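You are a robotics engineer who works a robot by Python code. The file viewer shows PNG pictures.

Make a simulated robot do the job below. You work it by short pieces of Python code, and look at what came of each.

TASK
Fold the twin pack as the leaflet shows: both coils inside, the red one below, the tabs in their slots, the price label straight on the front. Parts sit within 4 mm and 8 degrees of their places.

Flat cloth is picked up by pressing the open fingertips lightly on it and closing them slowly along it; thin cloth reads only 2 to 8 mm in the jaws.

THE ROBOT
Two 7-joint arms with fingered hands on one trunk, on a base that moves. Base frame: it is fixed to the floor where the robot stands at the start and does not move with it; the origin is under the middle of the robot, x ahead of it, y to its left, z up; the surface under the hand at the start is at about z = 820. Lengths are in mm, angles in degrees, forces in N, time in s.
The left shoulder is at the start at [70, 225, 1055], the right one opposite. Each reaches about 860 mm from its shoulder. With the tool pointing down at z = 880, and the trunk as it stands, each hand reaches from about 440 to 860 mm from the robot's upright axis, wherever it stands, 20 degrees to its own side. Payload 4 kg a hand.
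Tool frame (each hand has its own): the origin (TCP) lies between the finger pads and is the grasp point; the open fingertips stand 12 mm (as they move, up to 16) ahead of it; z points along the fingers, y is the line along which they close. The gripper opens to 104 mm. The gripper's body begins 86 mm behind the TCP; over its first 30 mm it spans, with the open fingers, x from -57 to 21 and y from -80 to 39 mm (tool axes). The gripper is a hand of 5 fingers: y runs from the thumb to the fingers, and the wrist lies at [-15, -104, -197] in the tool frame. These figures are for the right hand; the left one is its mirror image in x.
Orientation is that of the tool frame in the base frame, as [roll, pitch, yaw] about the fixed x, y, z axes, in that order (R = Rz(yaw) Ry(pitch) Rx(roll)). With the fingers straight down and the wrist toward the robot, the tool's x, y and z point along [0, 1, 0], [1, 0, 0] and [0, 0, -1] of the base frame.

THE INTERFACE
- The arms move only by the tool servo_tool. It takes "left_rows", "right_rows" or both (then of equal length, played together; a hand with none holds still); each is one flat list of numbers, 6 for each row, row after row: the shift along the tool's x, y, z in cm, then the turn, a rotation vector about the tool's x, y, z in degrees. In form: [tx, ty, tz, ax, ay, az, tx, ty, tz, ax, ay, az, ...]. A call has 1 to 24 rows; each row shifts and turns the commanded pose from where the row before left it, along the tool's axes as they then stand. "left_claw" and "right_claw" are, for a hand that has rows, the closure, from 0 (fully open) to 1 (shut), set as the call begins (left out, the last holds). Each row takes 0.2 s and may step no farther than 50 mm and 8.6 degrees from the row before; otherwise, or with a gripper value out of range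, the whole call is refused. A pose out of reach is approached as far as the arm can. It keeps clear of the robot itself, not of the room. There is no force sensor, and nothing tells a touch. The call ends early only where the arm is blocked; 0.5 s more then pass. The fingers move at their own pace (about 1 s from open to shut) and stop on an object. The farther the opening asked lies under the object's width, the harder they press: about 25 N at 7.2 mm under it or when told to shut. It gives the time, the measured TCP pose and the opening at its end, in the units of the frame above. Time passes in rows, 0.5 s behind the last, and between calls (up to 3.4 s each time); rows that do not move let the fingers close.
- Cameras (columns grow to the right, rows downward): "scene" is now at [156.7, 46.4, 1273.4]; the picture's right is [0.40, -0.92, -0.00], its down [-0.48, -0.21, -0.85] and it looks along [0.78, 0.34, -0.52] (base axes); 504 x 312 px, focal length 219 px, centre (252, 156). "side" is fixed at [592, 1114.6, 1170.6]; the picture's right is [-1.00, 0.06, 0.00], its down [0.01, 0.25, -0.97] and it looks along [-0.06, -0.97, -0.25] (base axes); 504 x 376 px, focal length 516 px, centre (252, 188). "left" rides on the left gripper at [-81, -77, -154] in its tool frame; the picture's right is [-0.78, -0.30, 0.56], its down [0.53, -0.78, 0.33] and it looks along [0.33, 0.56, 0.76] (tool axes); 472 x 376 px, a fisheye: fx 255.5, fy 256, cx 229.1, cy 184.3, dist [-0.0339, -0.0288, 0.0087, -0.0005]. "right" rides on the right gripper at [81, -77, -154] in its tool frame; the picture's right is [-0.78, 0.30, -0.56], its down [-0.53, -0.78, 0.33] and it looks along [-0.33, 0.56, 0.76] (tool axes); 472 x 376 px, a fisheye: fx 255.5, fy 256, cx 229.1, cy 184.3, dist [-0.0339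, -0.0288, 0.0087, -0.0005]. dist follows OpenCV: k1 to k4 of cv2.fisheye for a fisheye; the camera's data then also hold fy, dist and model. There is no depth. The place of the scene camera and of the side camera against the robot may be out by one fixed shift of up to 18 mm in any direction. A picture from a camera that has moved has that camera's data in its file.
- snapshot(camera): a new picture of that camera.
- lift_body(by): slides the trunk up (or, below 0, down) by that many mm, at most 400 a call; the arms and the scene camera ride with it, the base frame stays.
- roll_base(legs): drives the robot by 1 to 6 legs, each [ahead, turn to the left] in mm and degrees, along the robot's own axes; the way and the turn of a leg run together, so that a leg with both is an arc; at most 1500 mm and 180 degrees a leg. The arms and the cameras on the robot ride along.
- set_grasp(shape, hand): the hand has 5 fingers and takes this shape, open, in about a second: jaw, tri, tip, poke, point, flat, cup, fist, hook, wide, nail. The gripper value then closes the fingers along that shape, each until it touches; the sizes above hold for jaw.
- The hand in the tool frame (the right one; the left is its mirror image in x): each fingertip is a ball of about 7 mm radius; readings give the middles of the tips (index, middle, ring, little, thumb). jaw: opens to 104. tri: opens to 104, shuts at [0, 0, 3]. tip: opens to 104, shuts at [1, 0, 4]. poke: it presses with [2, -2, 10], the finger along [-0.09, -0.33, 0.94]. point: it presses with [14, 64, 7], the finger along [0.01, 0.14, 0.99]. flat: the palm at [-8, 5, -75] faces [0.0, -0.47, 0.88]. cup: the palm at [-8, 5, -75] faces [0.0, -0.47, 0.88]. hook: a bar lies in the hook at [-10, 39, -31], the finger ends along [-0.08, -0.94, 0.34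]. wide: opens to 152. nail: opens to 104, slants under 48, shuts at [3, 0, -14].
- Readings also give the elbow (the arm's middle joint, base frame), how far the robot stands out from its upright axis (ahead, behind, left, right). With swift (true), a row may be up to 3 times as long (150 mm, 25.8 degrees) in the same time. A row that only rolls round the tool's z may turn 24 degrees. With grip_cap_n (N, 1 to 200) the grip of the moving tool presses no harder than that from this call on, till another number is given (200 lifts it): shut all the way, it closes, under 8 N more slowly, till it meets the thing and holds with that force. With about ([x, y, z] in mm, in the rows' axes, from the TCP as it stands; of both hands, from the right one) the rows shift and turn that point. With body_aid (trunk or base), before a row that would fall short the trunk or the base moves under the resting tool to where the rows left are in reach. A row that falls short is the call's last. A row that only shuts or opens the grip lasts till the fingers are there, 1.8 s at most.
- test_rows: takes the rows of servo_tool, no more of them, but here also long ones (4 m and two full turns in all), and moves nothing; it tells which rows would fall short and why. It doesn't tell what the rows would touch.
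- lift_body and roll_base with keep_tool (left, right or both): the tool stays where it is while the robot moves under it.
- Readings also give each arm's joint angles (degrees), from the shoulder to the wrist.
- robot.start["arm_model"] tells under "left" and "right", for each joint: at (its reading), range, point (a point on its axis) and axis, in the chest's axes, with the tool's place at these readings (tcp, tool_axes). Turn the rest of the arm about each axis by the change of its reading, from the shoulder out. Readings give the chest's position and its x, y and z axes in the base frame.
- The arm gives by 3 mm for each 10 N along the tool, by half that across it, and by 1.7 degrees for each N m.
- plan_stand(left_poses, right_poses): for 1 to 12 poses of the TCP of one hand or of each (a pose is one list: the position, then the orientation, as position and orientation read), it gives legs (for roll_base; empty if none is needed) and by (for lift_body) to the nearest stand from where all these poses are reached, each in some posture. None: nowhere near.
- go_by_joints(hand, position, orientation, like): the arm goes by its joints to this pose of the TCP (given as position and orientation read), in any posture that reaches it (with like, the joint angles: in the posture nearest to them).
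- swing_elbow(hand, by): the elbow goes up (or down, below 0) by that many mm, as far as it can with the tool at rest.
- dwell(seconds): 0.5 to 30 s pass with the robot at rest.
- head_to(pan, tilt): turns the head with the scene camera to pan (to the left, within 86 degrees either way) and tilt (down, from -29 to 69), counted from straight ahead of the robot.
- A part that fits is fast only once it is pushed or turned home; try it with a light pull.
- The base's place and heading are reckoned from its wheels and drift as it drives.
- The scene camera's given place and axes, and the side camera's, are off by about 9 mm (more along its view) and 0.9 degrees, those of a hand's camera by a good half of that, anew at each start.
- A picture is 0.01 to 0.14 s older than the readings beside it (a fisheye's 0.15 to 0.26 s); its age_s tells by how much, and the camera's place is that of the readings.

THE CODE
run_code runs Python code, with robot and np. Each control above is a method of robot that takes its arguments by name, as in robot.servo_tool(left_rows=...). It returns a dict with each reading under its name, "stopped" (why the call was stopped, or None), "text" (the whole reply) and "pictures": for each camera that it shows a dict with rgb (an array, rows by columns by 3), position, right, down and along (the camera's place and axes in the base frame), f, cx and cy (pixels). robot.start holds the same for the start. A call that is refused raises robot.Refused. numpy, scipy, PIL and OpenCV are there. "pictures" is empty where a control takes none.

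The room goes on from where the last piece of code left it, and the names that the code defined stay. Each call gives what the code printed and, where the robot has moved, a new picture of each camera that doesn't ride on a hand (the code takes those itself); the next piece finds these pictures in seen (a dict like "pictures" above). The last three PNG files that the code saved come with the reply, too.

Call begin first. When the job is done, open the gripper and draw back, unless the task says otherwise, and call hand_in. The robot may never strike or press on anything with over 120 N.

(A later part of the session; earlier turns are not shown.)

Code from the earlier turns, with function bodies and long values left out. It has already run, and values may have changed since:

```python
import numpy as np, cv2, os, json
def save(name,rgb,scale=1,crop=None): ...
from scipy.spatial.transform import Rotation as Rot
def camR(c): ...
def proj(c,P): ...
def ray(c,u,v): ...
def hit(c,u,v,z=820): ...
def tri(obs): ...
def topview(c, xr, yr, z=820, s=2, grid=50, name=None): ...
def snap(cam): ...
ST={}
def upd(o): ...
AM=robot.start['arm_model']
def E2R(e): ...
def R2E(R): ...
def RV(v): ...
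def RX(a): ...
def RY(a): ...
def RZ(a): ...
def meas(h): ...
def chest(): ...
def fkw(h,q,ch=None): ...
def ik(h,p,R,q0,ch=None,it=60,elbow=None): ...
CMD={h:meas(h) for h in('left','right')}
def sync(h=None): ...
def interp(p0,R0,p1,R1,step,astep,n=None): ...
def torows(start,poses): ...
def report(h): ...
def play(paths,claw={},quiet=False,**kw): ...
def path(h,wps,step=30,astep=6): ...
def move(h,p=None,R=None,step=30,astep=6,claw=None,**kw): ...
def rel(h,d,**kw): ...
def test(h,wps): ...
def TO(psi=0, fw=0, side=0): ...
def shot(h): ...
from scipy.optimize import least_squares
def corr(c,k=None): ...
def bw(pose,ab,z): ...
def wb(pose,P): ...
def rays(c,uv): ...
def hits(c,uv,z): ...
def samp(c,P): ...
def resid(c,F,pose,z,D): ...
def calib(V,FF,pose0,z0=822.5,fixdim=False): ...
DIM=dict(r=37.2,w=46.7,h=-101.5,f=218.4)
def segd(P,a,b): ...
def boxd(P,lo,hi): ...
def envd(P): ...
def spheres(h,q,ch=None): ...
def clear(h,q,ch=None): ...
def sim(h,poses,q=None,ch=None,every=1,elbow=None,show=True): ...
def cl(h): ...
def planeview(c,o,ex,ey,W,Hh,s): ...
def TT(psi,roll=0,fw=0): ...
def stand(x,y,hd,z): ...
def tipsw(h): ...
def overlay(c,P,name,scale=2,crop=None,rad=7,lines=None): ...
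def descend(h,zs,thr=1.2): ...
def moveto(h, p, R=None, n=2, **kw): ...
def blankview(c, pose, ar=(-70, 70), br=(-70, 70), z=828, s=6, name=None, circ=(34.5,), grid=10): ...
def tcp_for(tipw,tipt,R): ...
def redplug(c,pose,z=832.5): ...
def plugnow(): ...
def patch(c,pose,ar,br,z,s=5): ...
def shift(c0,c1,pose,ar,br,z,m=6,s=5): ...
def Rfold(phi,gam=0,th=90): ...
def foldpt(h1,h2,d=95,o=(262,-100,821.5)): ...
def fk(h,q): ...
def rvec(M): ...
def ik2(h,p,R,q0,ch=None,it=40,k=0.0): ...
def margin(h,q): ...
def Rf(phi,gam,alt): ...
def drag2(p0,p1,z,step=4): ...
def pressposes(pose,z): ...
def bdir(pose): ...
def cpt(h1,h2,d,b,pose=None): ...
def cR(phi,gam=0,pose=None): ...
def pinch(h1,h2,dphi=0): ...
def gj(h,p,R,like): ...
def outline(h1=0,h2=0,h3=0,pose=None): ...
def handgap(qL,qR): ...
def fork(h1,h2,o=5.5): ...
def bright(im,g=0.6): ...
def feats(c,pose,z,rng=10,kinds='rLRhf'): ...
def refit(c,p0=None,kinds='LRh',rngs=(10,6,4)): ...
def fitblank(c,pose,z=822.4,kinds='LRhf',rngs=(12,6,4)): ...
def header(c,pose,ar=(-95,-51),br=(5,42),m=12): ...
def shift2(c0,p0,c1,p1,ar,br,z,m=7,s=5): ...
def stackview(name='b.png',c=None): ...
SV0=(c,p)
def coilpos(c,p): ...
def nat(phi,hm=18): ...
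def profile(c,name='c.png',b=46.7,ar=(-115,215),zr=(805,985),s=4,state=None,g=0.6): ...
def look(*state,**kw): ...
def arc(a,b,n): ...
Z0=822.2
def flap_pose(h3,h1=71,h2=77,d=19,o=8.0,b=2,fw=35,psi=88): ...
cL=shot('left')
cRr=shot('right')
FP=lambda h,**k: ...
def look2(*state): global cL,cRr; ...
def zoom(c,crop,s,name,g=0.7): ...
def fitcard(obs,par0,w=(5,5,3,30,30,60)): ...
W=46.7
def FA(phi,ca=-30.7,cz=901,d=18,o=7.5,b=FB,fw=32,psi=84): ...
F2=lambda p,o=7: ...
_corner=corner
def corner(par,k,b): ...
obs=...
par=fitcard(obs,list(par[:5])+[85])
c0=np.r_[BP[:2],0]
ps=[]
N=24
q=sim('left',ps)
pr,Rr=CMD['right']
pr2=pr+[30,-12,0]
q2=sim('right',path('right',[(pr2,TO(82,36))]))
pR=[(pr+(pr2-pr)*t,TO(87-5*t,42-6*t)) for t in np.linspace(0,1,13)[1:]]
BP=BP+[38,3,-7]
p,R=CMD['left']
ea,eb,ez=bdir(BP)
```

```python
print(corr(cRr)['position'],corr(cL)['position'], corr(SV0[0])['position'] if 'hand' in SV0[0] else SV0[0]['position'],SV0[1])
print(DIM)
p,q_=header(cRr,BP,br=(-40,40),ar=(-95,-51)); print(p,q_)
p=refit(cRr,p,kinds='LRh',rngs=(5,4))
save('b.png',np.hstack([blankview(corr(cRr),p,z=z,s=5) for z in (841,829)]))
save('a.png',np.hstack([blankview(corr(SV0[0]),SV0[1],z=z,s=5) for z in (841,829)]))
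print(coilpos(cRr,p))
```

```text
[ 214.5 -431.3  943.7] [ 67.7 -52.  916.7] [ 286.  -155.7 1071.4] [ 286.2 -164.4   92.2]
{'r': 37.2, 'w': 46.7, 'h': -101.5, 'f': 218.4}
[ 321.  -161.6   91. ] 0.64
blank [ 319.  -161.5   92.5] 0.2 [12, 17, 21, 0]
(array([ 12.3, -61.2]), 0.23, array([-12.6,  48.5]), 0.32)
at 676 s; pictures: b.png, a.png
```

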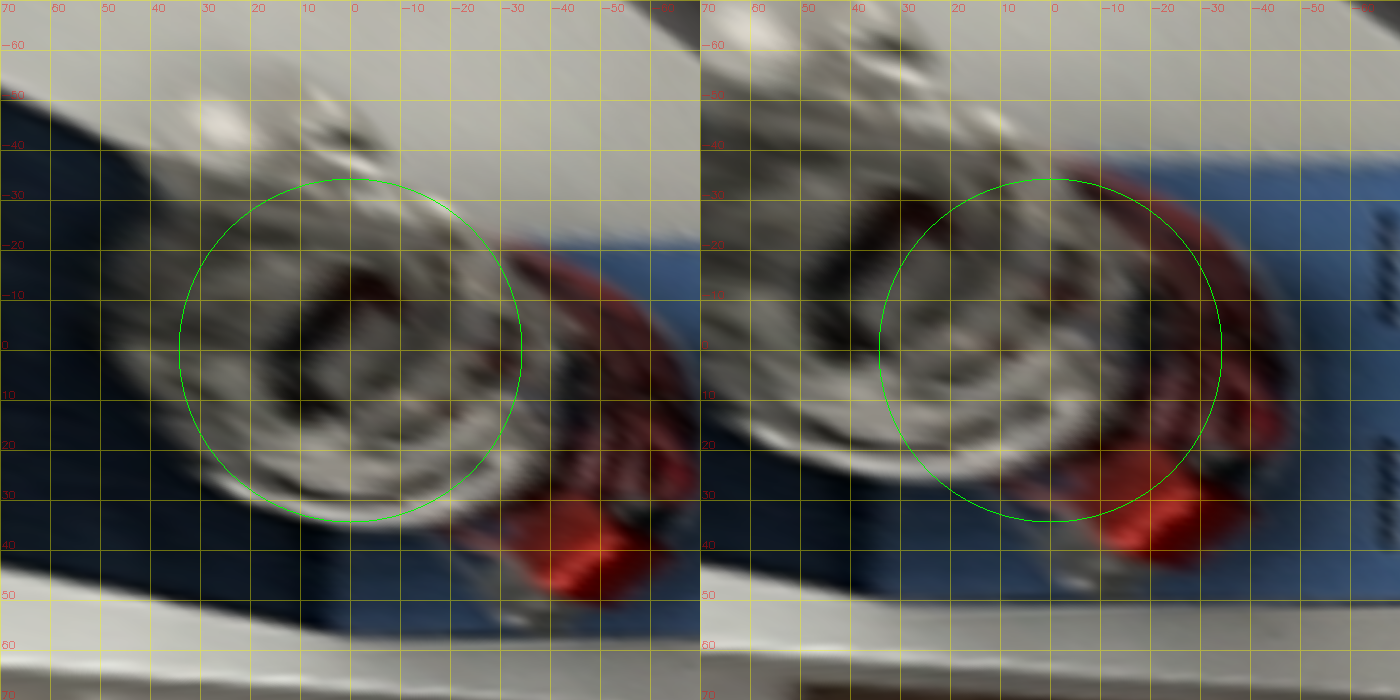

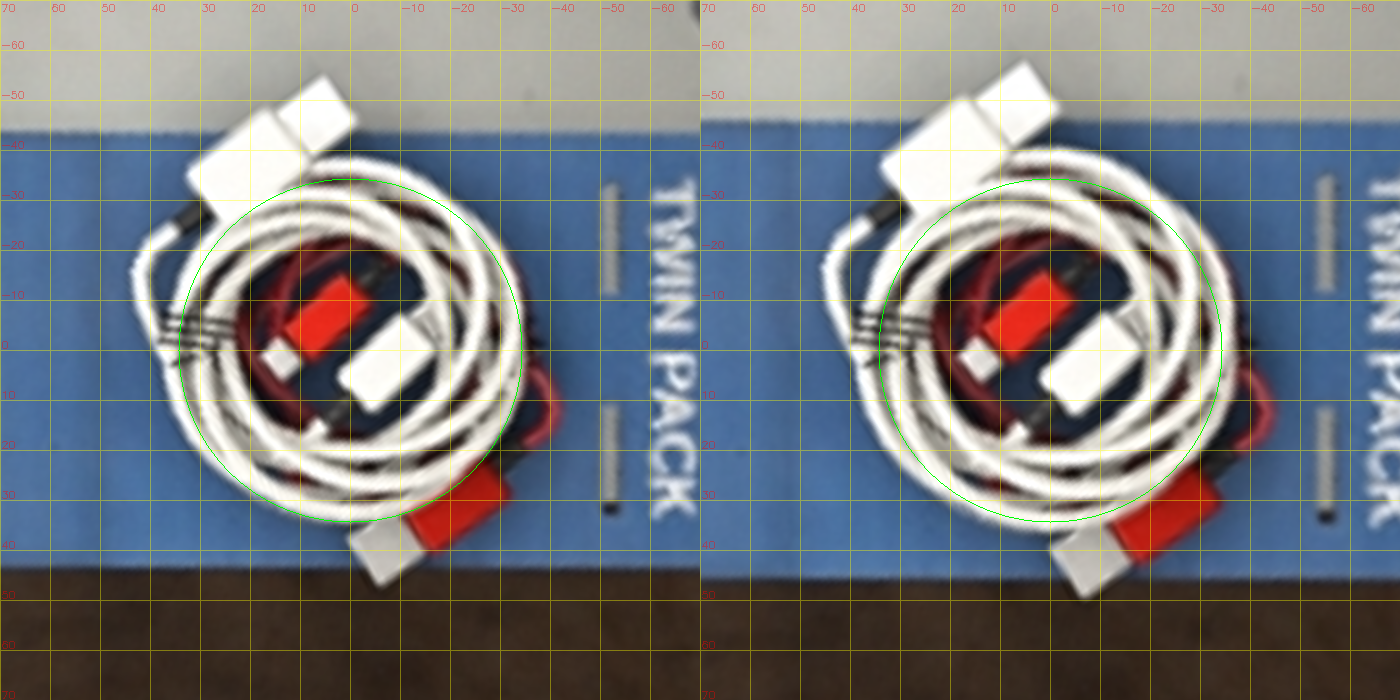

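```python
BP=p.copy()
def packd(P,top=912):
    ab=wb(BP,P); Q=np.c_[ab,P[:,2]]; return boxd(Q,[-62,-58,820],[64,55,top])
def allsph(h,q,ch=None,tips=None):
    S=spheres(h,q,ch); P,R,_,_=fkw(h,q,ch)
    for t in (ST[h+'_fingertips'] if tips is None else tips): S.append((P+R@np.array(t),10,'tip'))
    return S
def camsolve(h,cpos,target,q0=None,ch=None,pref=(-0.15,0.45,0.88),wq=0.25,wd=60,gap=30,other=None,top=912):
    s=1 if h=='right' else -1; q0=np.array(ST[h+'_joint angles'] if q0 is None else q0,float); rg=np.array(AM[h]['range'],float)
    pref=np.array(pref)*[s,1,1]; pref/=np.linalg.norm(pref); cpos=np.array(cpos,float); target=np.array(target,float)
    def r(q):
        P,R,pts,_=fkw(h,q,ch); C=P+R@np.array([81*s,-77,-154]); d=target-C; d/=np.linalg.norm(d)
        S=allsph(h,q,ch); X=np.array([x[0] for x in S]); rr=np.array([x[1] for x in S])
        D=[packd(X,top)-rr]+[v-rr for v in envd(X).values()]
        if other is not None:
            Y=np.array([x[0] for x in other]); ro=np.array([x[1] for x in other]); D.append((np.linalg.norm(X[:,None]-Y[None],axis=-1)-ro).min(1)-rr-15)
        return np.r_[C-cpos,wd*(R.T@d-pref),wq*(q-q0),3*np.maximum(0,gap-np.concatenate(D))]
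    so=least_squares(r,np.clip(q0,rg[:,0]+8.1,rg[:,1]-8.1),bounds=(rg[:,0]+8,rg[:,1]-8))
    q=so.x; P,R,pts,_=fkw(h,q,ch); C=P+R@np.array([81*s,-77,-154]); d=R.T@(target-C); d/=np.linalg.norm(d)
    print(h,'q',q.round(),'cam',C.round(),'dir',d.round(2),'tcp',P.round(),'viol',round(so.fun[13:].max()/3,1),'turn',round(np.degrees(np.linalg.norm(Rot.from_matrix(R@CMD[h][1].T).as_rotvec()))))
    return P,R,q
print(AM['left']['range'],AM['right']['range'])
tg=bw(BP,[-8,40],830)
A=camsolve('left',bw(BP,[0,140],1000),tg)
A2=camsolve('left',bw(BP,[0,100],1030),tg)
B=camsolve('right',bw(BP,[-150,-50],1000),bw(BP,[0,-40],840))
B2=camsolve('right',bw(BP,[-170,0],960),bw(BP,[0,0],840))
```

```text
[[-66.0, 170.0], [-23.0, 147.0], [-147.0, 147.0], [2.0, 144.0], [-164.0, 164.0], [-115.0, 115.0], [-172.0, 172.0]] [[-66.0, 170.0], [-23.0, 147.0], [-147.0, 147.0], [2.0, 144.0], [-164.0, 164.0], [-115.0, 115.0], [-172.0, 172.0]]
left q [  90.    4. -103.   73.   65.  -57.  -93.] cam [ 174. -167. 1001.] dir [-0.2  0.6  0.8] tcp [ 295. -269.  896.] viol 0.5 turn 27
left q [  84.   -0.  -88.   59.   76.  -72. -120.] cam [ 214. -166. 1029.] dir [-0.1  0.6  0.8] tcp [ 292. -271.  890.] viol 0.7 turn 42
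right q [ 78.   4. -70.  10.  88. -70.  30.] cam [ 372. -313. 1005.] dir [0.3 0.3 0.9] tcp [ 336. -310.  818.] viol 0.9 turn 114
right q [  76.    1.  -42.   23.  106.  -77. -164.] cam [ 315. -336.  963.] dir [0.2 0.5 0.8] tcp [ 351. -149.  968.] viol 0.6 turn 87
at 676 s; pictures: none, as the robot has not moved
```

```python
def pathclear(h,poses,other=None,top=912,q=None,ch=None):
    q=np.array(ST[h+'_joint angles'] if q is None else q); w={'pack':999,'other':999}; em=0
    for p_,R_ in poses:
        q,e=ik(h,np.array(p_,float),R_,q,ch); em=max(em,e); S=allsph(h,q,ch); X=np.array([x[0] for x in S]); rr=np.array([x[1] for x in S])
        w['pack']=min(w['pack'],(packd(X,top)-rr).min())
        for k,v in envd(X).items(): w[k]=min(w.get(k,999),(v-rr).min())
        if other is not None:
            Y=np.array([x[0] for x in other]); ro=np.array([x[1] for x in other]); w['other']=min(w['other'],((np.linalg.norm(X[:,None]-Y[None],axis=-1)-ro).min(1)-rr).min())
    print(h,'q',q.round(),'ikerr',round(em,1),{k:int(v) for k,v in w.items()}); return q,min(w.values())
SP=lambda h: allsph(h,ST[h+'_joint angles'])
pr,Rr=CMD['right']
ps=path('right',[(pr+[0,-40,10],None),([290,-400,930],TO(70,15))]); pathclear('right',ps)
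play({'right':ps})
A=camsolve('left',bw(BP,[10,130],1025),bw(BP,[-8,40],830),gap=45,other=SP('right'))
ps=path('left',[(CMD['left'][0]+[-5,-30,40],None),(A[0],A[1])],step=20); q,m=pathclear('left',ps,other=SP('right'))
if m>15:
    play({'left':ps}); cL=shot('left'); save('a.png',cL['rgb'],2)
```

```text
right q [ 67.  38. -51.  63. 104. -70. -55.] ikerr 0.0 {'pack': 27, 'other': 999, 'leaf': 351, 'wall': 410, 'table': 75, 'disp': 787}
right p [ 292.6 -400.3  930.6] err [ 2.6 -0.3  0.6] rot [-0.  -0.1 -0. ] w 101.0 q [ 66.1  37.7 -50.3  63.3 103.2 -69.6 -55.3] el [ -44.6 -624.3 1037.9] stop None
left q [  92.    9. -107.   87.   76.  -76. -142.] cam [ 184. -156. 1027.] dir [0.  0.4 0.9] tcp [ 202. -218.  848.] viol 0.6 turn 76
left q [ 116.   -7. -142.   87.  108.  -45. -143.] ikerr 0.0 {'pack': 35, 'other': 136, 'leaf': 307, 'wall': 543, 'table': 44, 'disp': 551}
left p [ 198.4 -218.2  847.9] err [-3.2 -0.5 -0.2] rot [-0.1 -0.   0. ] w 22.7 q [ 100.5    6.1 -118.4   87.6   84.5  -66.7 -139.3] el [   7.9   32.8 1185.4] stop None
at 682 s; pictures: scene, side, a.png
```

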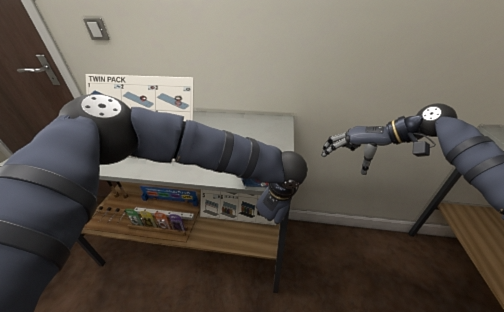

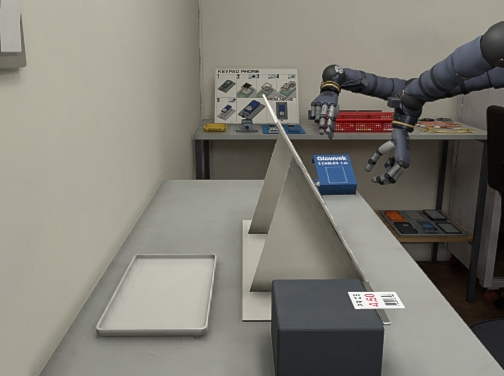

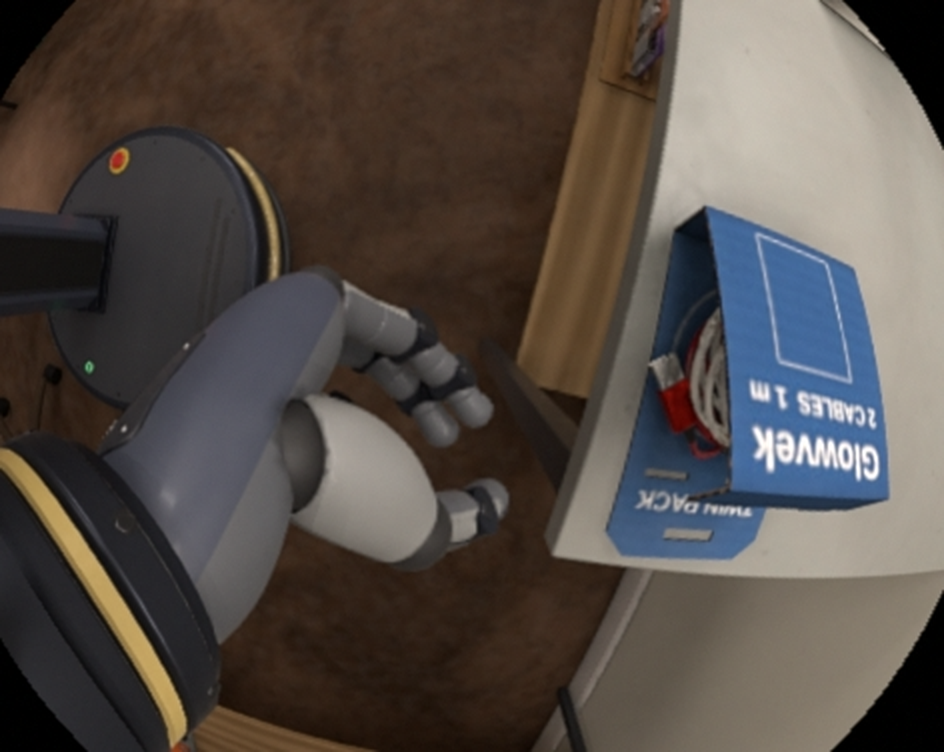

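```python
print(corr(cL)['position'])
p1,q_=header(cL,BP,br=(-5,42),ar=(-97,-66)); print(p1,q_)
p1=refit(cL,p1,kinds='Lh',rngs=(5,4))
NV1=(cL,p1)
save('b.png',np.hstack([blankview(corr(cL),p1,ar=(-110,65),br=(-5,65),z=822.4,s=7,circ=(37.2,))]))
save('a.png',np.vstack([blankview(corr(cL),p1,ar=(-65,65),br=(5,65),z=z,s=8,circ=(34.5,)) for z in (830,841)]))
save('c.png',np.vstack([blankview(corr(SV0[0]),SV0[1],ar=(-65,65),br=(5,65),z=z,s=8,circ=(34.5,)) for z in (830,841)]))
```

```text
[ 176.  -157.5 1028.2]
[ 315.9 -158.9   92.5] 0.8
blank [ 316.  -158.5   92.5] 0.04 [7, 0, 21, 0]
at 682 s; pictures: b.png, a.png, c.png
```

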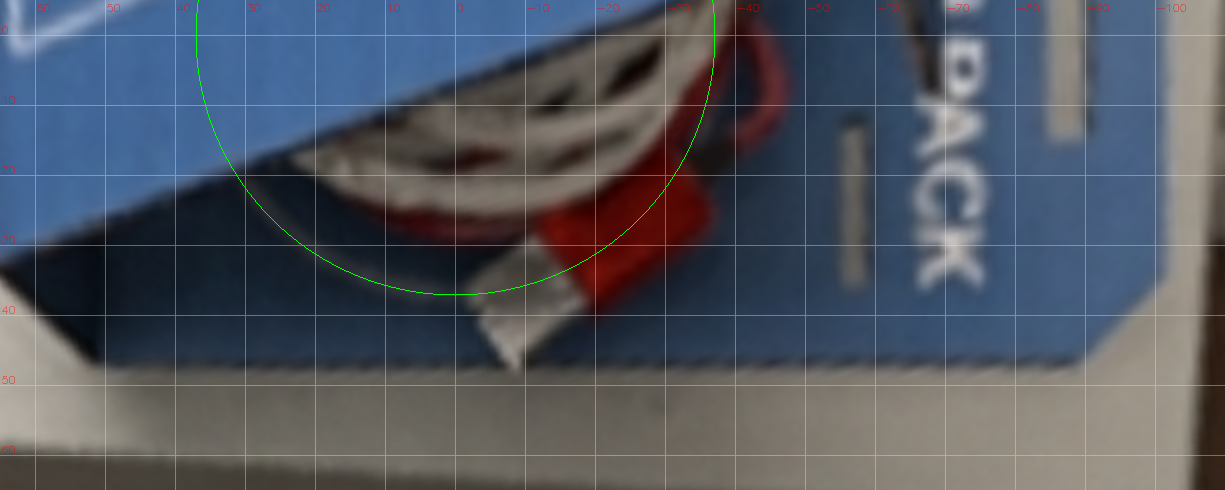

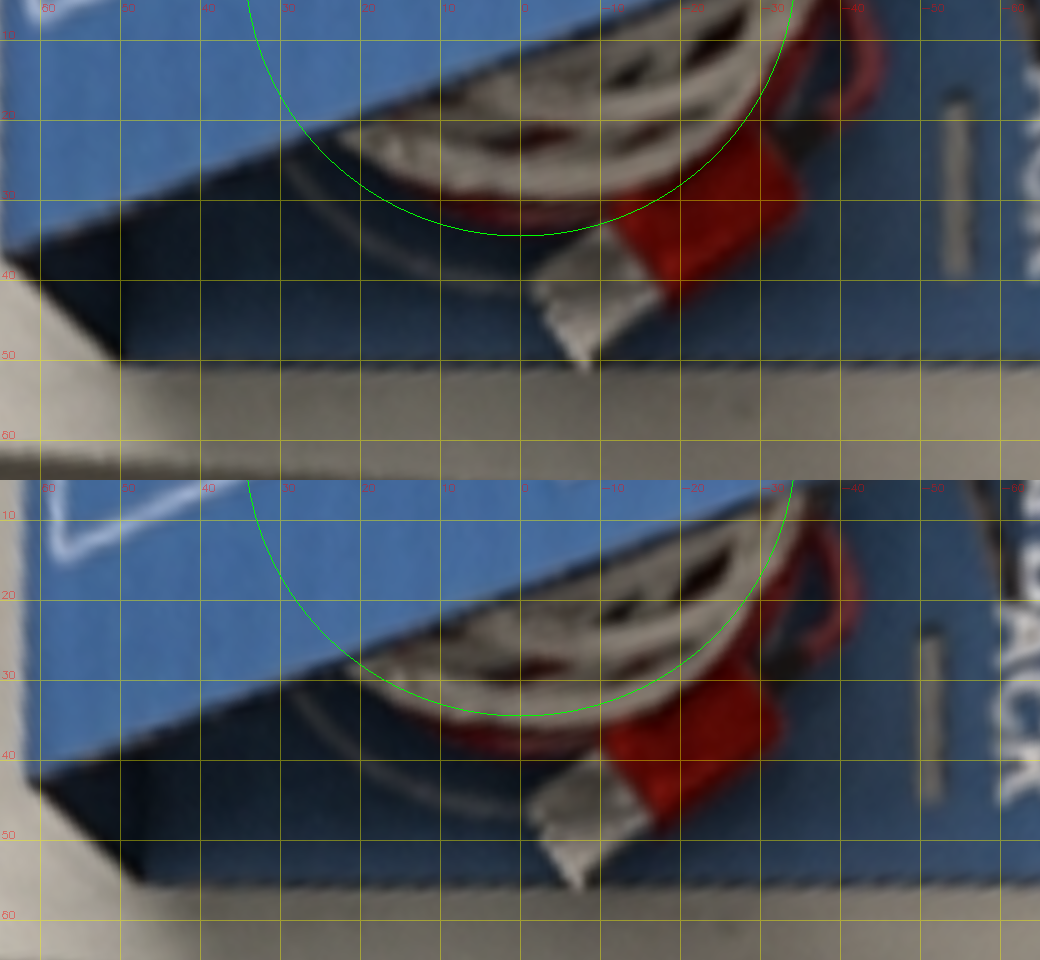

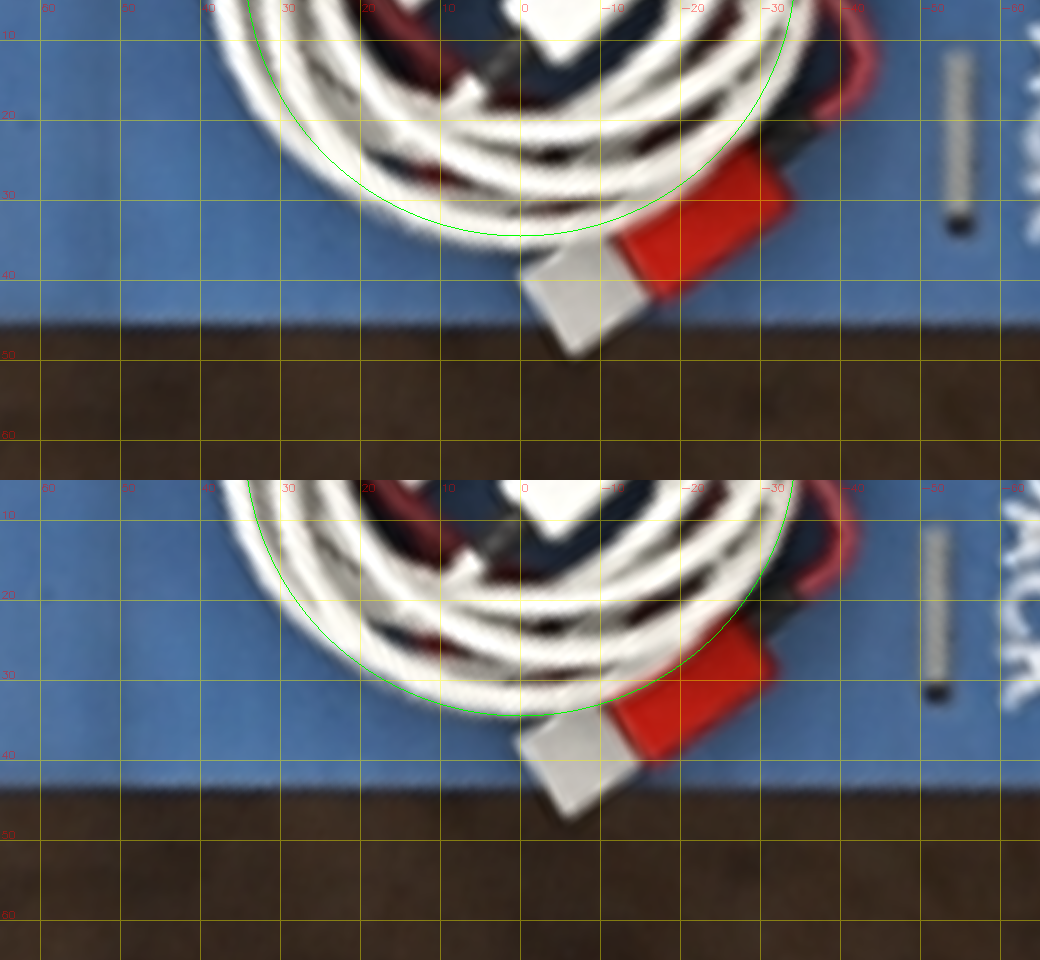

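```python
p_,R_=CMD['left']; play({'left':path('left',[(p_+[-10,0,25],None)])})
o=upd(robot.roll_base(legs=[[130,0]],keep_tool='both')); print(o['stopped']); sync(); report('left'); report('right'); print(ST['chest position'])
cL=shot('left'); p1,q_=header(cL,p1,br=(-5,42),ar=(-97,-66)); print(p1,q_); p1=refit(cL,p1,kinds='Lh',rngs=(5,4))
save('a.png',cL['rgb'],2)
```

```text
left p [ 189.5 -217.4  872.6] err [-2.1  0.3 -0.5] rot [-0.1 -0.3  0.1] w 22.7 q [ 103.2    7.3 -116.6   90.8   86.   -68.9 -138.5] el [   6.2   42.1 1201.4] stop None
None
left p [ 188.8 -218.7  872. ] err [0. 0. 0.] rot [0. 0. 0.] w 22.7 q [ 106.5    7.1 -115.7  115.6   81.   -72.2 -113.7] el [ 127.3   42.9 1218.8] stop None
right p [ 290.1 -401.   930.3] err [0. 0. 0.] rot [0. 0. 0.] w 101.0 q [ 52.9  58.5 -47.6 100.6 104.6 -59.7 -40.2] el [  -6.5 -709.1 1033.2] stop None
[-251.4, -218.4, 1132.4]
[ 317.3 -159.8   92.5] 0.89
blank [ 317.2 -159.5   92.4] 0.05 [7, 0, 21, 0]
at 686 s; pictures: scene, side, a.png
```

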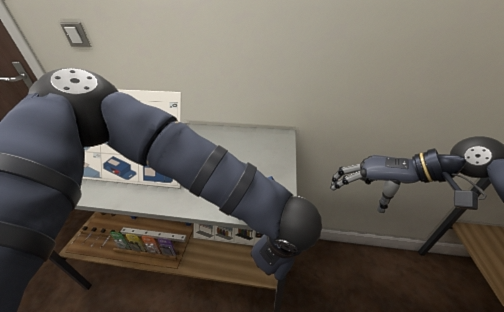

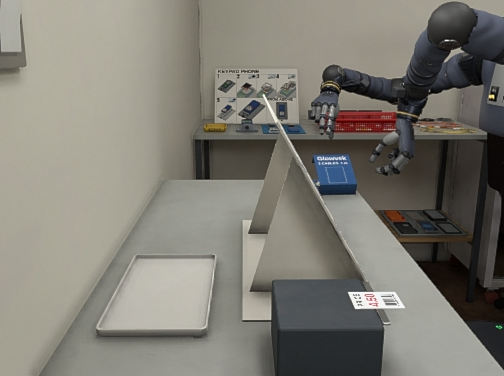

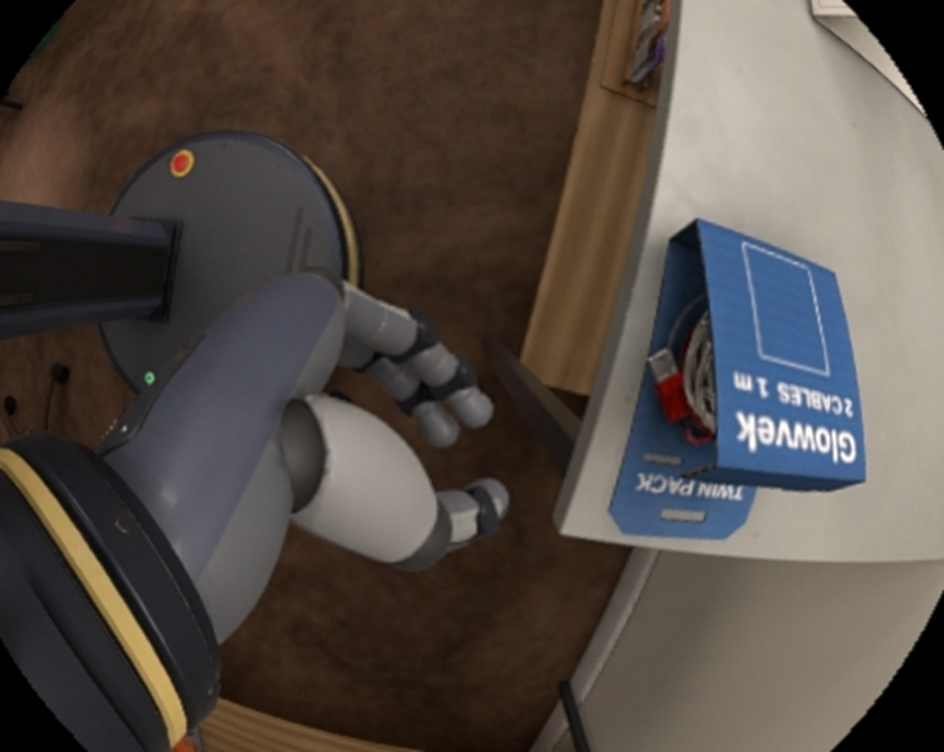

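```python
BP=np.array([318.2,-160.5,92.4]); NV2=(cL,p1)
tg=bw(BP,[0,-40],840)
for cp in ([-40,-110],[-80,-110],[-10,-120]):
  for q0 in (None,[70,10,-70,40,90,-70,60],[70,10,-70,40,90,-70,120],[80,20,-100,40,60,-70,60]):
    B=camsolve('right',bw(BP,cp,1025),tg,q0=q0,gap=40,other=SP('left'),wq=0.12)
```

```text
right q [ 81.  -5. -64.  13.  87. -53. -19.] cam [ 415. -200. 1041.] dir [ 0.1 -0.1  1. ] tcp [ 505. -191.  874.] viol 1.5 turn 40
right q [  89.    5.  -93.   40.   92. -107.   59.] cam [ 433. -195. 1031.] dir [0.3 0.4 0.9] tcp [ 329. -289.  902.] viol 0.6 turn 115
right q [  92.    7.  -99.   48.  112. -107.   89.] cam [ 435. -196. 1031.] dir [0.2 0.5 0.8] tcp [ 289. -242.  918.] viol 0.8 turn 138
right q [  88.    5.  -92.   40.   90. -107.   59.] cam [ 432. -195. 1031.] dir [0.3 0.4 0.9] tcp [ 332. -290.  900.] viol 0.6 turn 115
right q [ 76.  -2. -53.  11. 101. -57. -23.] cam [ 420. -242. 1042.] dir [-0.2 -0.1  1. ] tcp [ 480. -172.  875.] viol 1.0 turn 52
right q [  83.   16.  -82.   55.   86. -102.   72.] cam [ 433. -237. 1030.] dir [0.3 0.3 0.9] tcp [ 332. -300.  882.] viol 0.7 turn 118
right q [  83.   16.  -83.   55.   86. -101.   72.] cam [ 433. -237. 1030.] dir [0.3 0.2 0.9] tcp [ 332. -300.  881.] viol 0.6 turn 118
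right q [ 85.  16. -87.  55.  89. -99.  72.] cam [ 433. -237. 1030.] dir [0.3 0.2 0.9] tcp [ 334. -300.  880.] viol 0.7 turn 117
right q [  95.   -5. -119.   29.  122. -107.   63.] cam [ 441. -166. 1032.] dir [0.2 0.5 0.8] tcp [ 312. -247.  918.] viol 0.9 turn 126
right q [  96.   -5. -120.   30.  123. -107.   67.] cam [ 441. -166. 1031.] dir [0.2 0.5 0.8] tcp [ 309. -244.  919.] viol 0.9 turn 129
right q [  96.   -4. -120.   33.  123. -107.   72.] cam [ 441. -166. 1031.] dir [0.2 0.5 0.9] tcp [ 306. -242.  920.] viol 0.9 turn 131
right q [  96.   -5. -120.   30.  123. -107.   67.] cam [ 441. -166. 1031.] dir [0.2 0.5 0.8] tcp [ 309. -244.  919.] viol 0.9 turn 129
at 686 s; pictures: none, as the robot has not moved
```

```python
B=camsolve('right',bw(BP,[-60,-112],1028),tg,q0=[83,16,-82,55,86,-102,72],gap=42,other=SP('left'),wq=0.2,pref=(0.1,0.4,0.9))
ps=path('right',[(B[0]+[-10,-90,25],B[1]),(B[0],B[1])],step=20); q,m=pathclear('right',ps,other=SP('left'))
test('right',[(B[0]+[-10,-90,25],B[1]),(B[0],B[1])])
```

```text
right q [  85.   11.  -85.   47.   87. -107.   65.] cam [ 434. -216. 1031.] dir [0.3 0.3 0.9] tcp [ 327. -296.  895.] viol 0.3 turn 117
right q [  81.   10.  -74.   47.   77. -111.   65.] ikerr 0.1 {'pack': 41, 'other': 96, 'leaf': 276, 'wall': 302, 'table': 41, 'disp': 730}
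every row is in reach
right fingertips at the last pose, as now bent (base frame): [[360.0, -315.0, 849.0], [352.0, -330.0, 852.0], [354.0, -324.0, 941.0], [354.0, -334.0, 949.0], [294.0, -268.0, 936.0]]
at 686 s; pictures: scene, side
```

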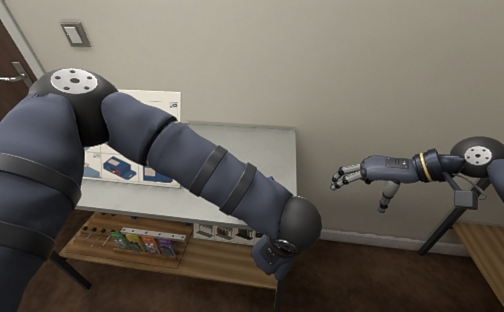

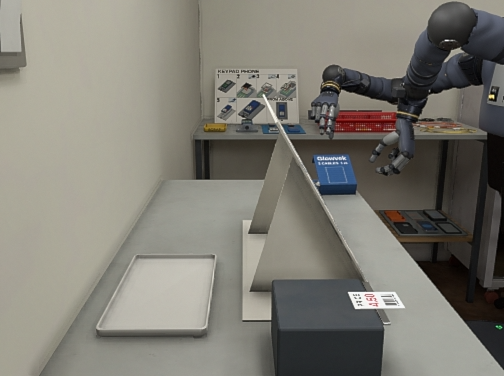

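```python
play({'right':ps}); cRr=shot('right'); save('c.png',cRr['rgb'],2); print(corr(cRr)['position'])
p2,q_=header(cRr,BP,br=(-42,5),ar=(-97,-66)); print(p2,q_)
p2=refit(cRr,p2,kinds='Rh',rngs=(5,4)); FV1=(cRr,p2)
save('a.png',np.vstack([blankview(corr(cRr),p2,ar=(-110,65),br=(-65,0),z=z,s=7,circ=(37.2,) if z<825 else (36.3,)) for z in (822.4,841)]))
save('b.png',np.vstack([blankview(corr(SV0[0]),SV0[1],ar=(-110,65),br=(-65,0),z=z,s=7,circ=(36.3,)) for z in (841,)]))
```

```text
right p [ 326.8 -297.2  895.3] err [-0.4 -0.8  0.2] rot [ 0.1 -0.1 -0.3] w 101.0 q [  84.5   10.8  -85.1   47.2   86.7 -106.4   65.6] el [ 151.9 -470.7 1112.3] stop None
[ 427.9 -219.3 1032.6]
[ 319.  -159.9   92.4] 0.9
blank [ 319.1 -159.6   92.4] 0.06 [0, 24, 21, 0]
at 692 s; pictures: scene, side, c.png, a.png, b.png
```

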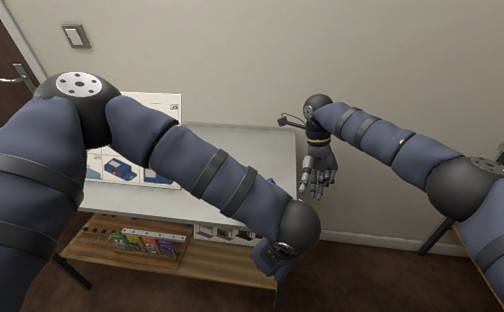

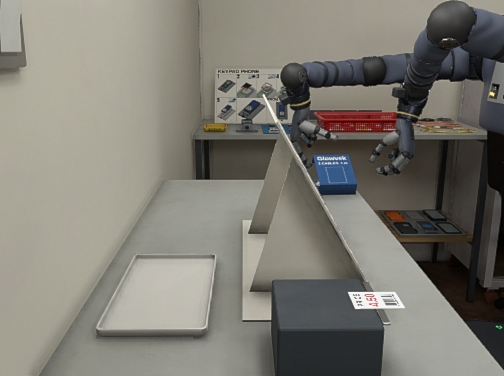

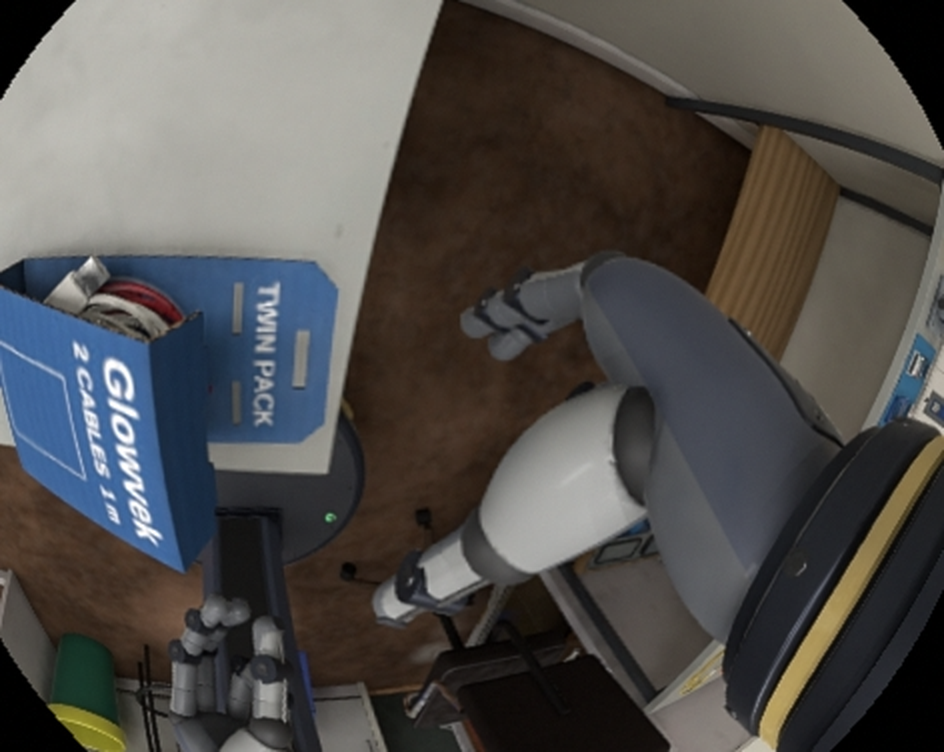

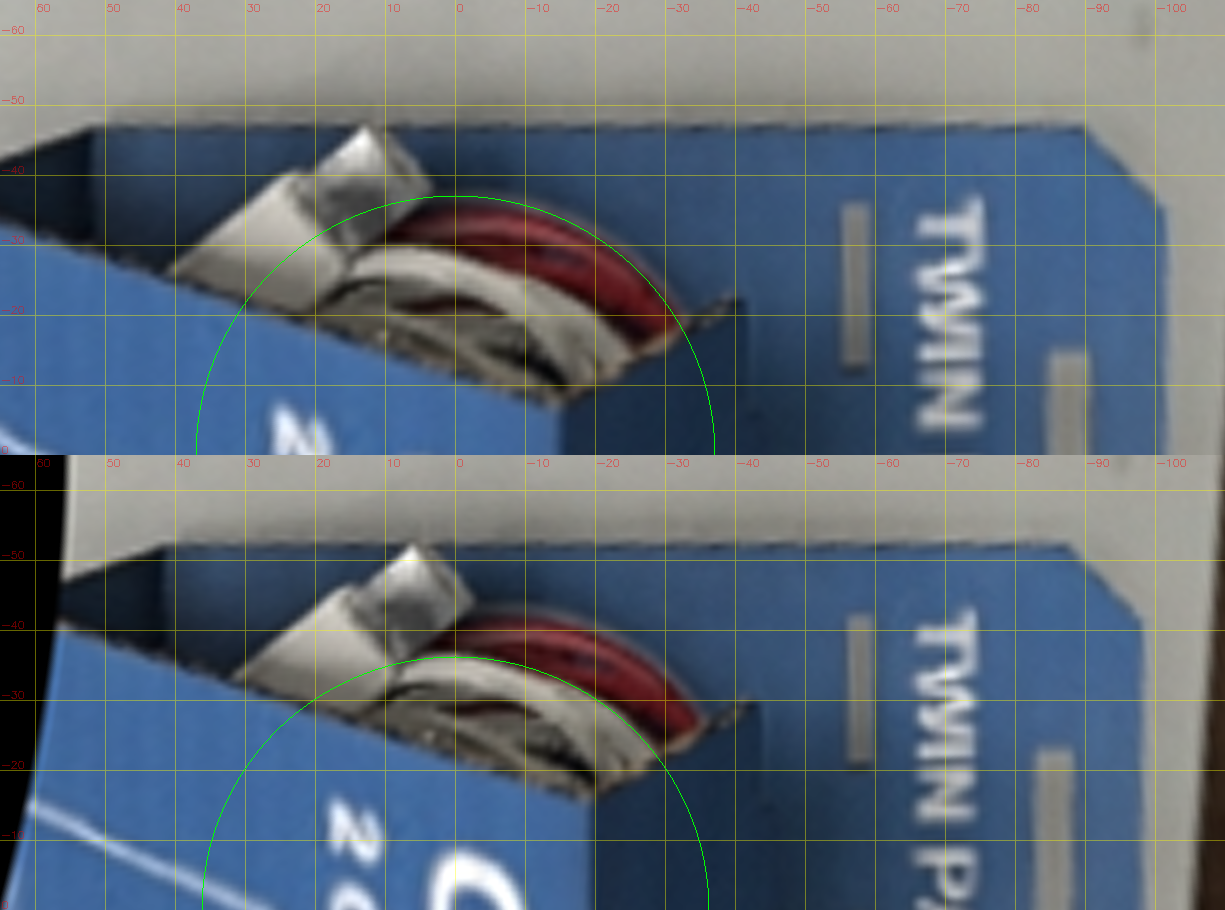

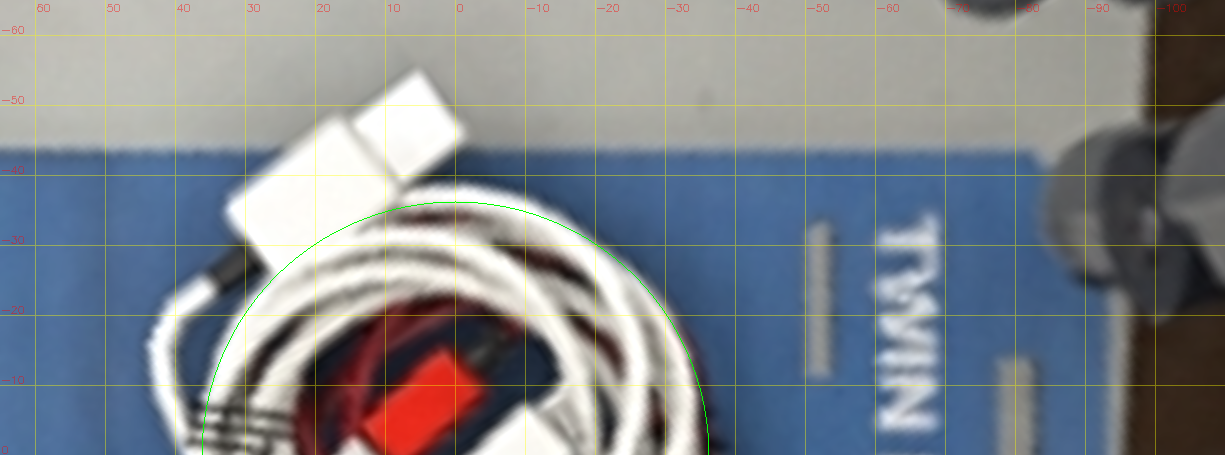

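```python
p_,R_=CMD['right']; play({'right':path('right',[(p_+[10,-10,20],None)])})
o=upd(robot.set_grasp(shape='jaw',hand='right')); print(ST['right_fingertips'])
o=upd(robot.roll_base(legs=[[60,0]],keep_tool='both')); print(o['stopped']); sync(); report('left'); report('right'); print(ST['chest position'])
cRr=shot('right'); p2,q_=header(cRr,p2,br=(-42,5),ar=(-97,-66)); p2=refit(cRr,p2,kinds='Rh',rngs=(5,4)); FV2=(cRr,p2)
cL=shot('left'); p1,q_=header(cL,p1,br=(-5,42),ar=(-97,-66)); p1=refit(cL,p1,kinds='Lh',rngs=(5,4)); NV3=(cL,p1)
print(CMD['right'][1].round(2))
save('a.png',np.vstack([blankview(corr(c),p,ar=(-65,65),br=br,z=829.5,s=8,circ=(36.3,)) for c,p,br in ((cRr,p2,(-60,0)),(cL,p1,(0,60)))]))
save('b.png',np.vstack([blankview(corr(c),p,ar=(-65,65),br=br,z=841,s=8,circ=(36.3,)) for c,p,br in ((cRr,p2,(-60,0)),(cL,p1,(0,60)))]))
```

```text
right p [ 336.7 -306.7  915.8] err [-0.5 -0.3  0.7] rot [ 0.1 -0.1  0. ] w 101.0 q [  86.4   10.5  -84.5   44.3   86.6 -108.1   63. ] el [ 154.9 -469.4 1123.3] stop None
[[5.6, 59.4, 2.4], [-11.5, 58.7, 3.7], [-27.7, 49.8, 1.1], [-44.1, 46.8, -14.4], [-0.4, -59.9, 1.7]]
None
left p [ 187.9 -219.1  873.6] err [0. 0. 0.] rot [0. 0. 0.] w 22.7 q [ 105.8    3.7 -114.8  124.2   78.7  -74.6 -101.5] el [ 191.4   25.6 1221. ] stop None
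right p [ 335.  -306.8  915.9] err [0. 0. 0.] rot [0. 0. 0.] w 101.0 q [  83.5   21.1  -81.6   69.3   89.  -109.6   77.8] el [ 201.5 -526.8 1106.4] stop None
[-193.0, -216.6, 1140.1]
blank [ 317.6 -161.2   92.5] 0.07 [0, 24, 21, 0]
blank [ 315.  -158.1   92.3] 0.07 [6, 0, 21, 0]
[[ 0.4  0.5 -0.7]
 [ 0.9 -0.5  0.2]
 [-0.2 -0.7 -0.7]]
at 697 s; pictures: scene, side, a.png, b.png
```

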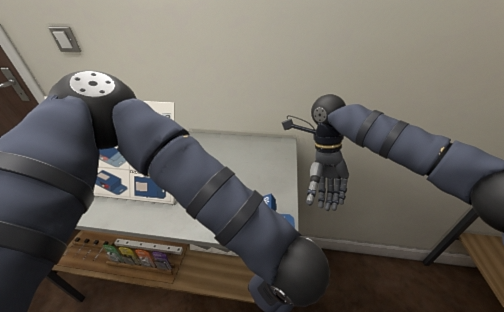

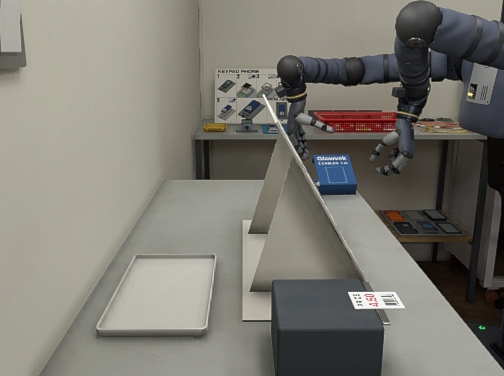

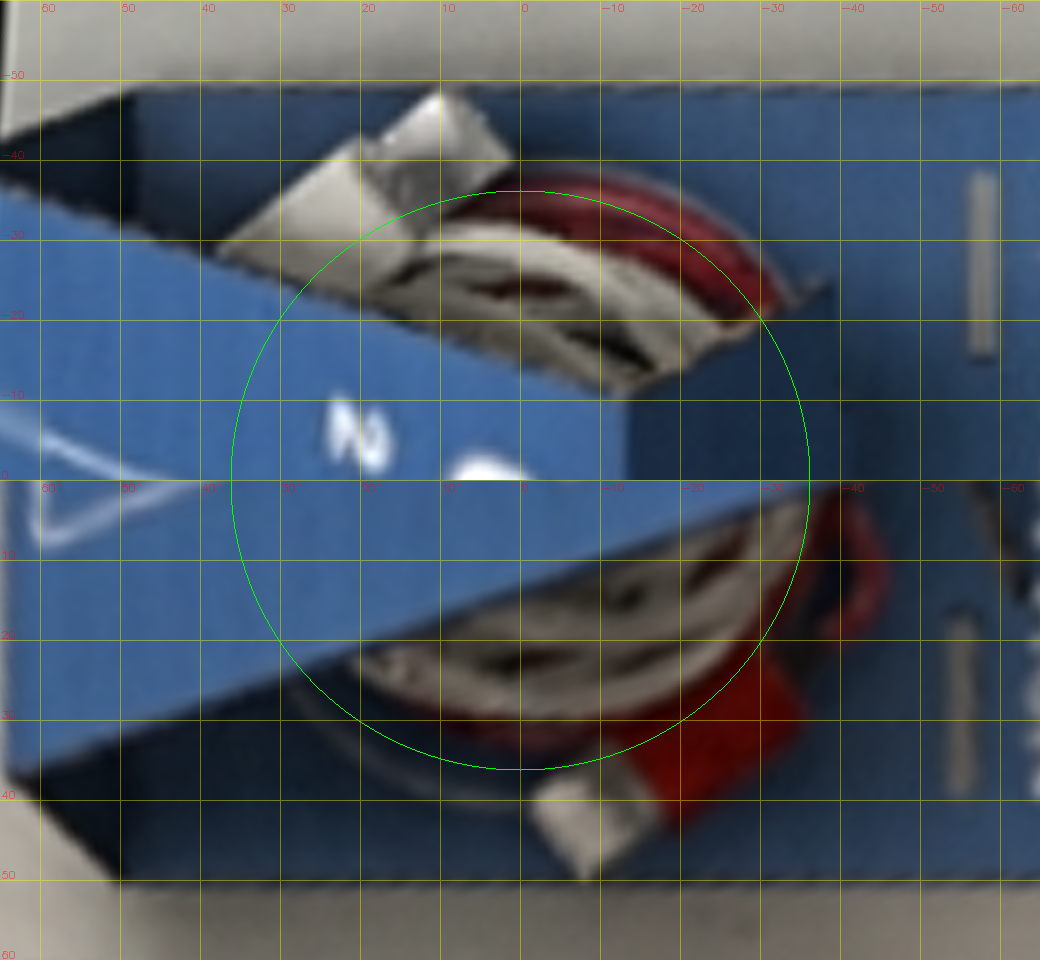

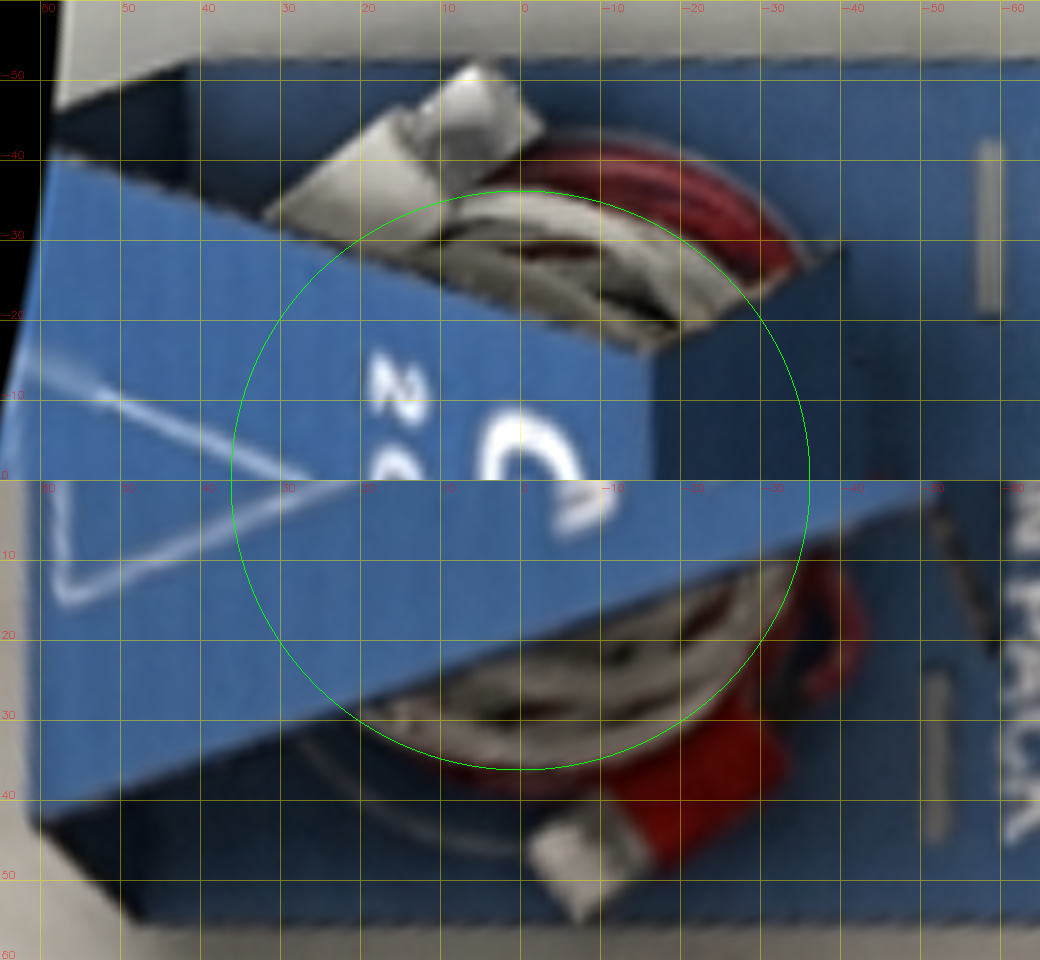

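```python
BP=p2.copy(); RN=CMD['right'][1].copy(); IT=np.array([6,59,3.])
def NP(a,b,z,R=None): 
    R=RN if R is None else R
    return tcp_for(bw(BP,[a,b],z),IT,R),R
wps=[NP(-140,-85,876),NP(-42,-85,866),NP(-42,-62,838),NP(-40,-37,833)]
ps=path('right',wps[:2],step=20); 
q,m=pathclear('right',path('right',wps),other=SP('left')); test('right',wps)
print([np.r_[wb(BP,wps[-1][0]+RN@np.array(t)),(wps[-1][0]+RN@np.array(t))[2]].round() for t in ST['right_fingertips']])
```

```text
right q [  81.    2.  -83.   55.   87. -106.   82.] ikerr 0.0 {'pack': -23, 'other': 59, 'leaf': 156, 'wall': 254, 'table': 2, 'disp': 611}
every row is in reach
right fingertips at the last pose, as now bent (base frame): [[358.0, -200.0, 833.0], [349.0, -215.0, 836.0], [346.0, -230.0, 842.0], [351.0, -245.0, 861.0], [292.0, -152.0, 919.0]]
[array([-41., -37., 833.]), array([-55., -28., 837.]), array([-70., -24., 843.]), array([-85., -28., 862.]), array([ 11.,  25., 920.])]
at 697 s; pictures: scene, side
```

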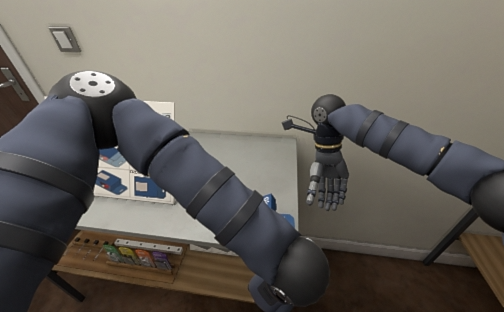

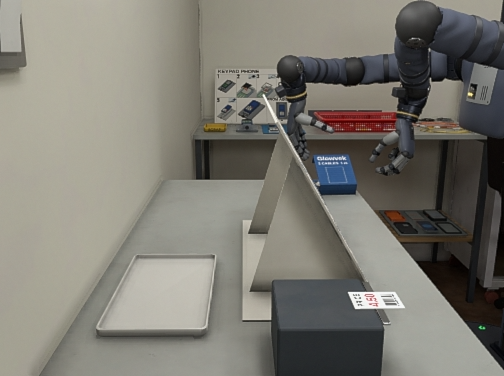

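```python
play({'right':path('right',wps[:3],step=15)})
cRr=shot('right'); overlay(cRr,tipsw('right'),'b.png',2,lines=outline(*par[3:6]))
cL=shot('left'); overlay(cL,tipsw('right'),'a.png',3,crop=(250,60,472,330),lines=outline(*par[3:6],pose=p1))
print(wb(BP,tipsw('right')[0]),tipsw('right')[0])
```

```text
right p [ 350.3 -180.1  882.7] err [ 0.7 -0.6 -0.8] rot [-0.1  0.  -0.1] w 101.0 q [  85.9   -1.8  -90.1   44.7   93.4 -103.4   76.1] el [ 212.9 -397.8 1107.2] stop None
[-43.2 -63.3] [ 382.7 -201.7  837.2]
at 701 s; pictures: scene, side, b.png, a.png
```

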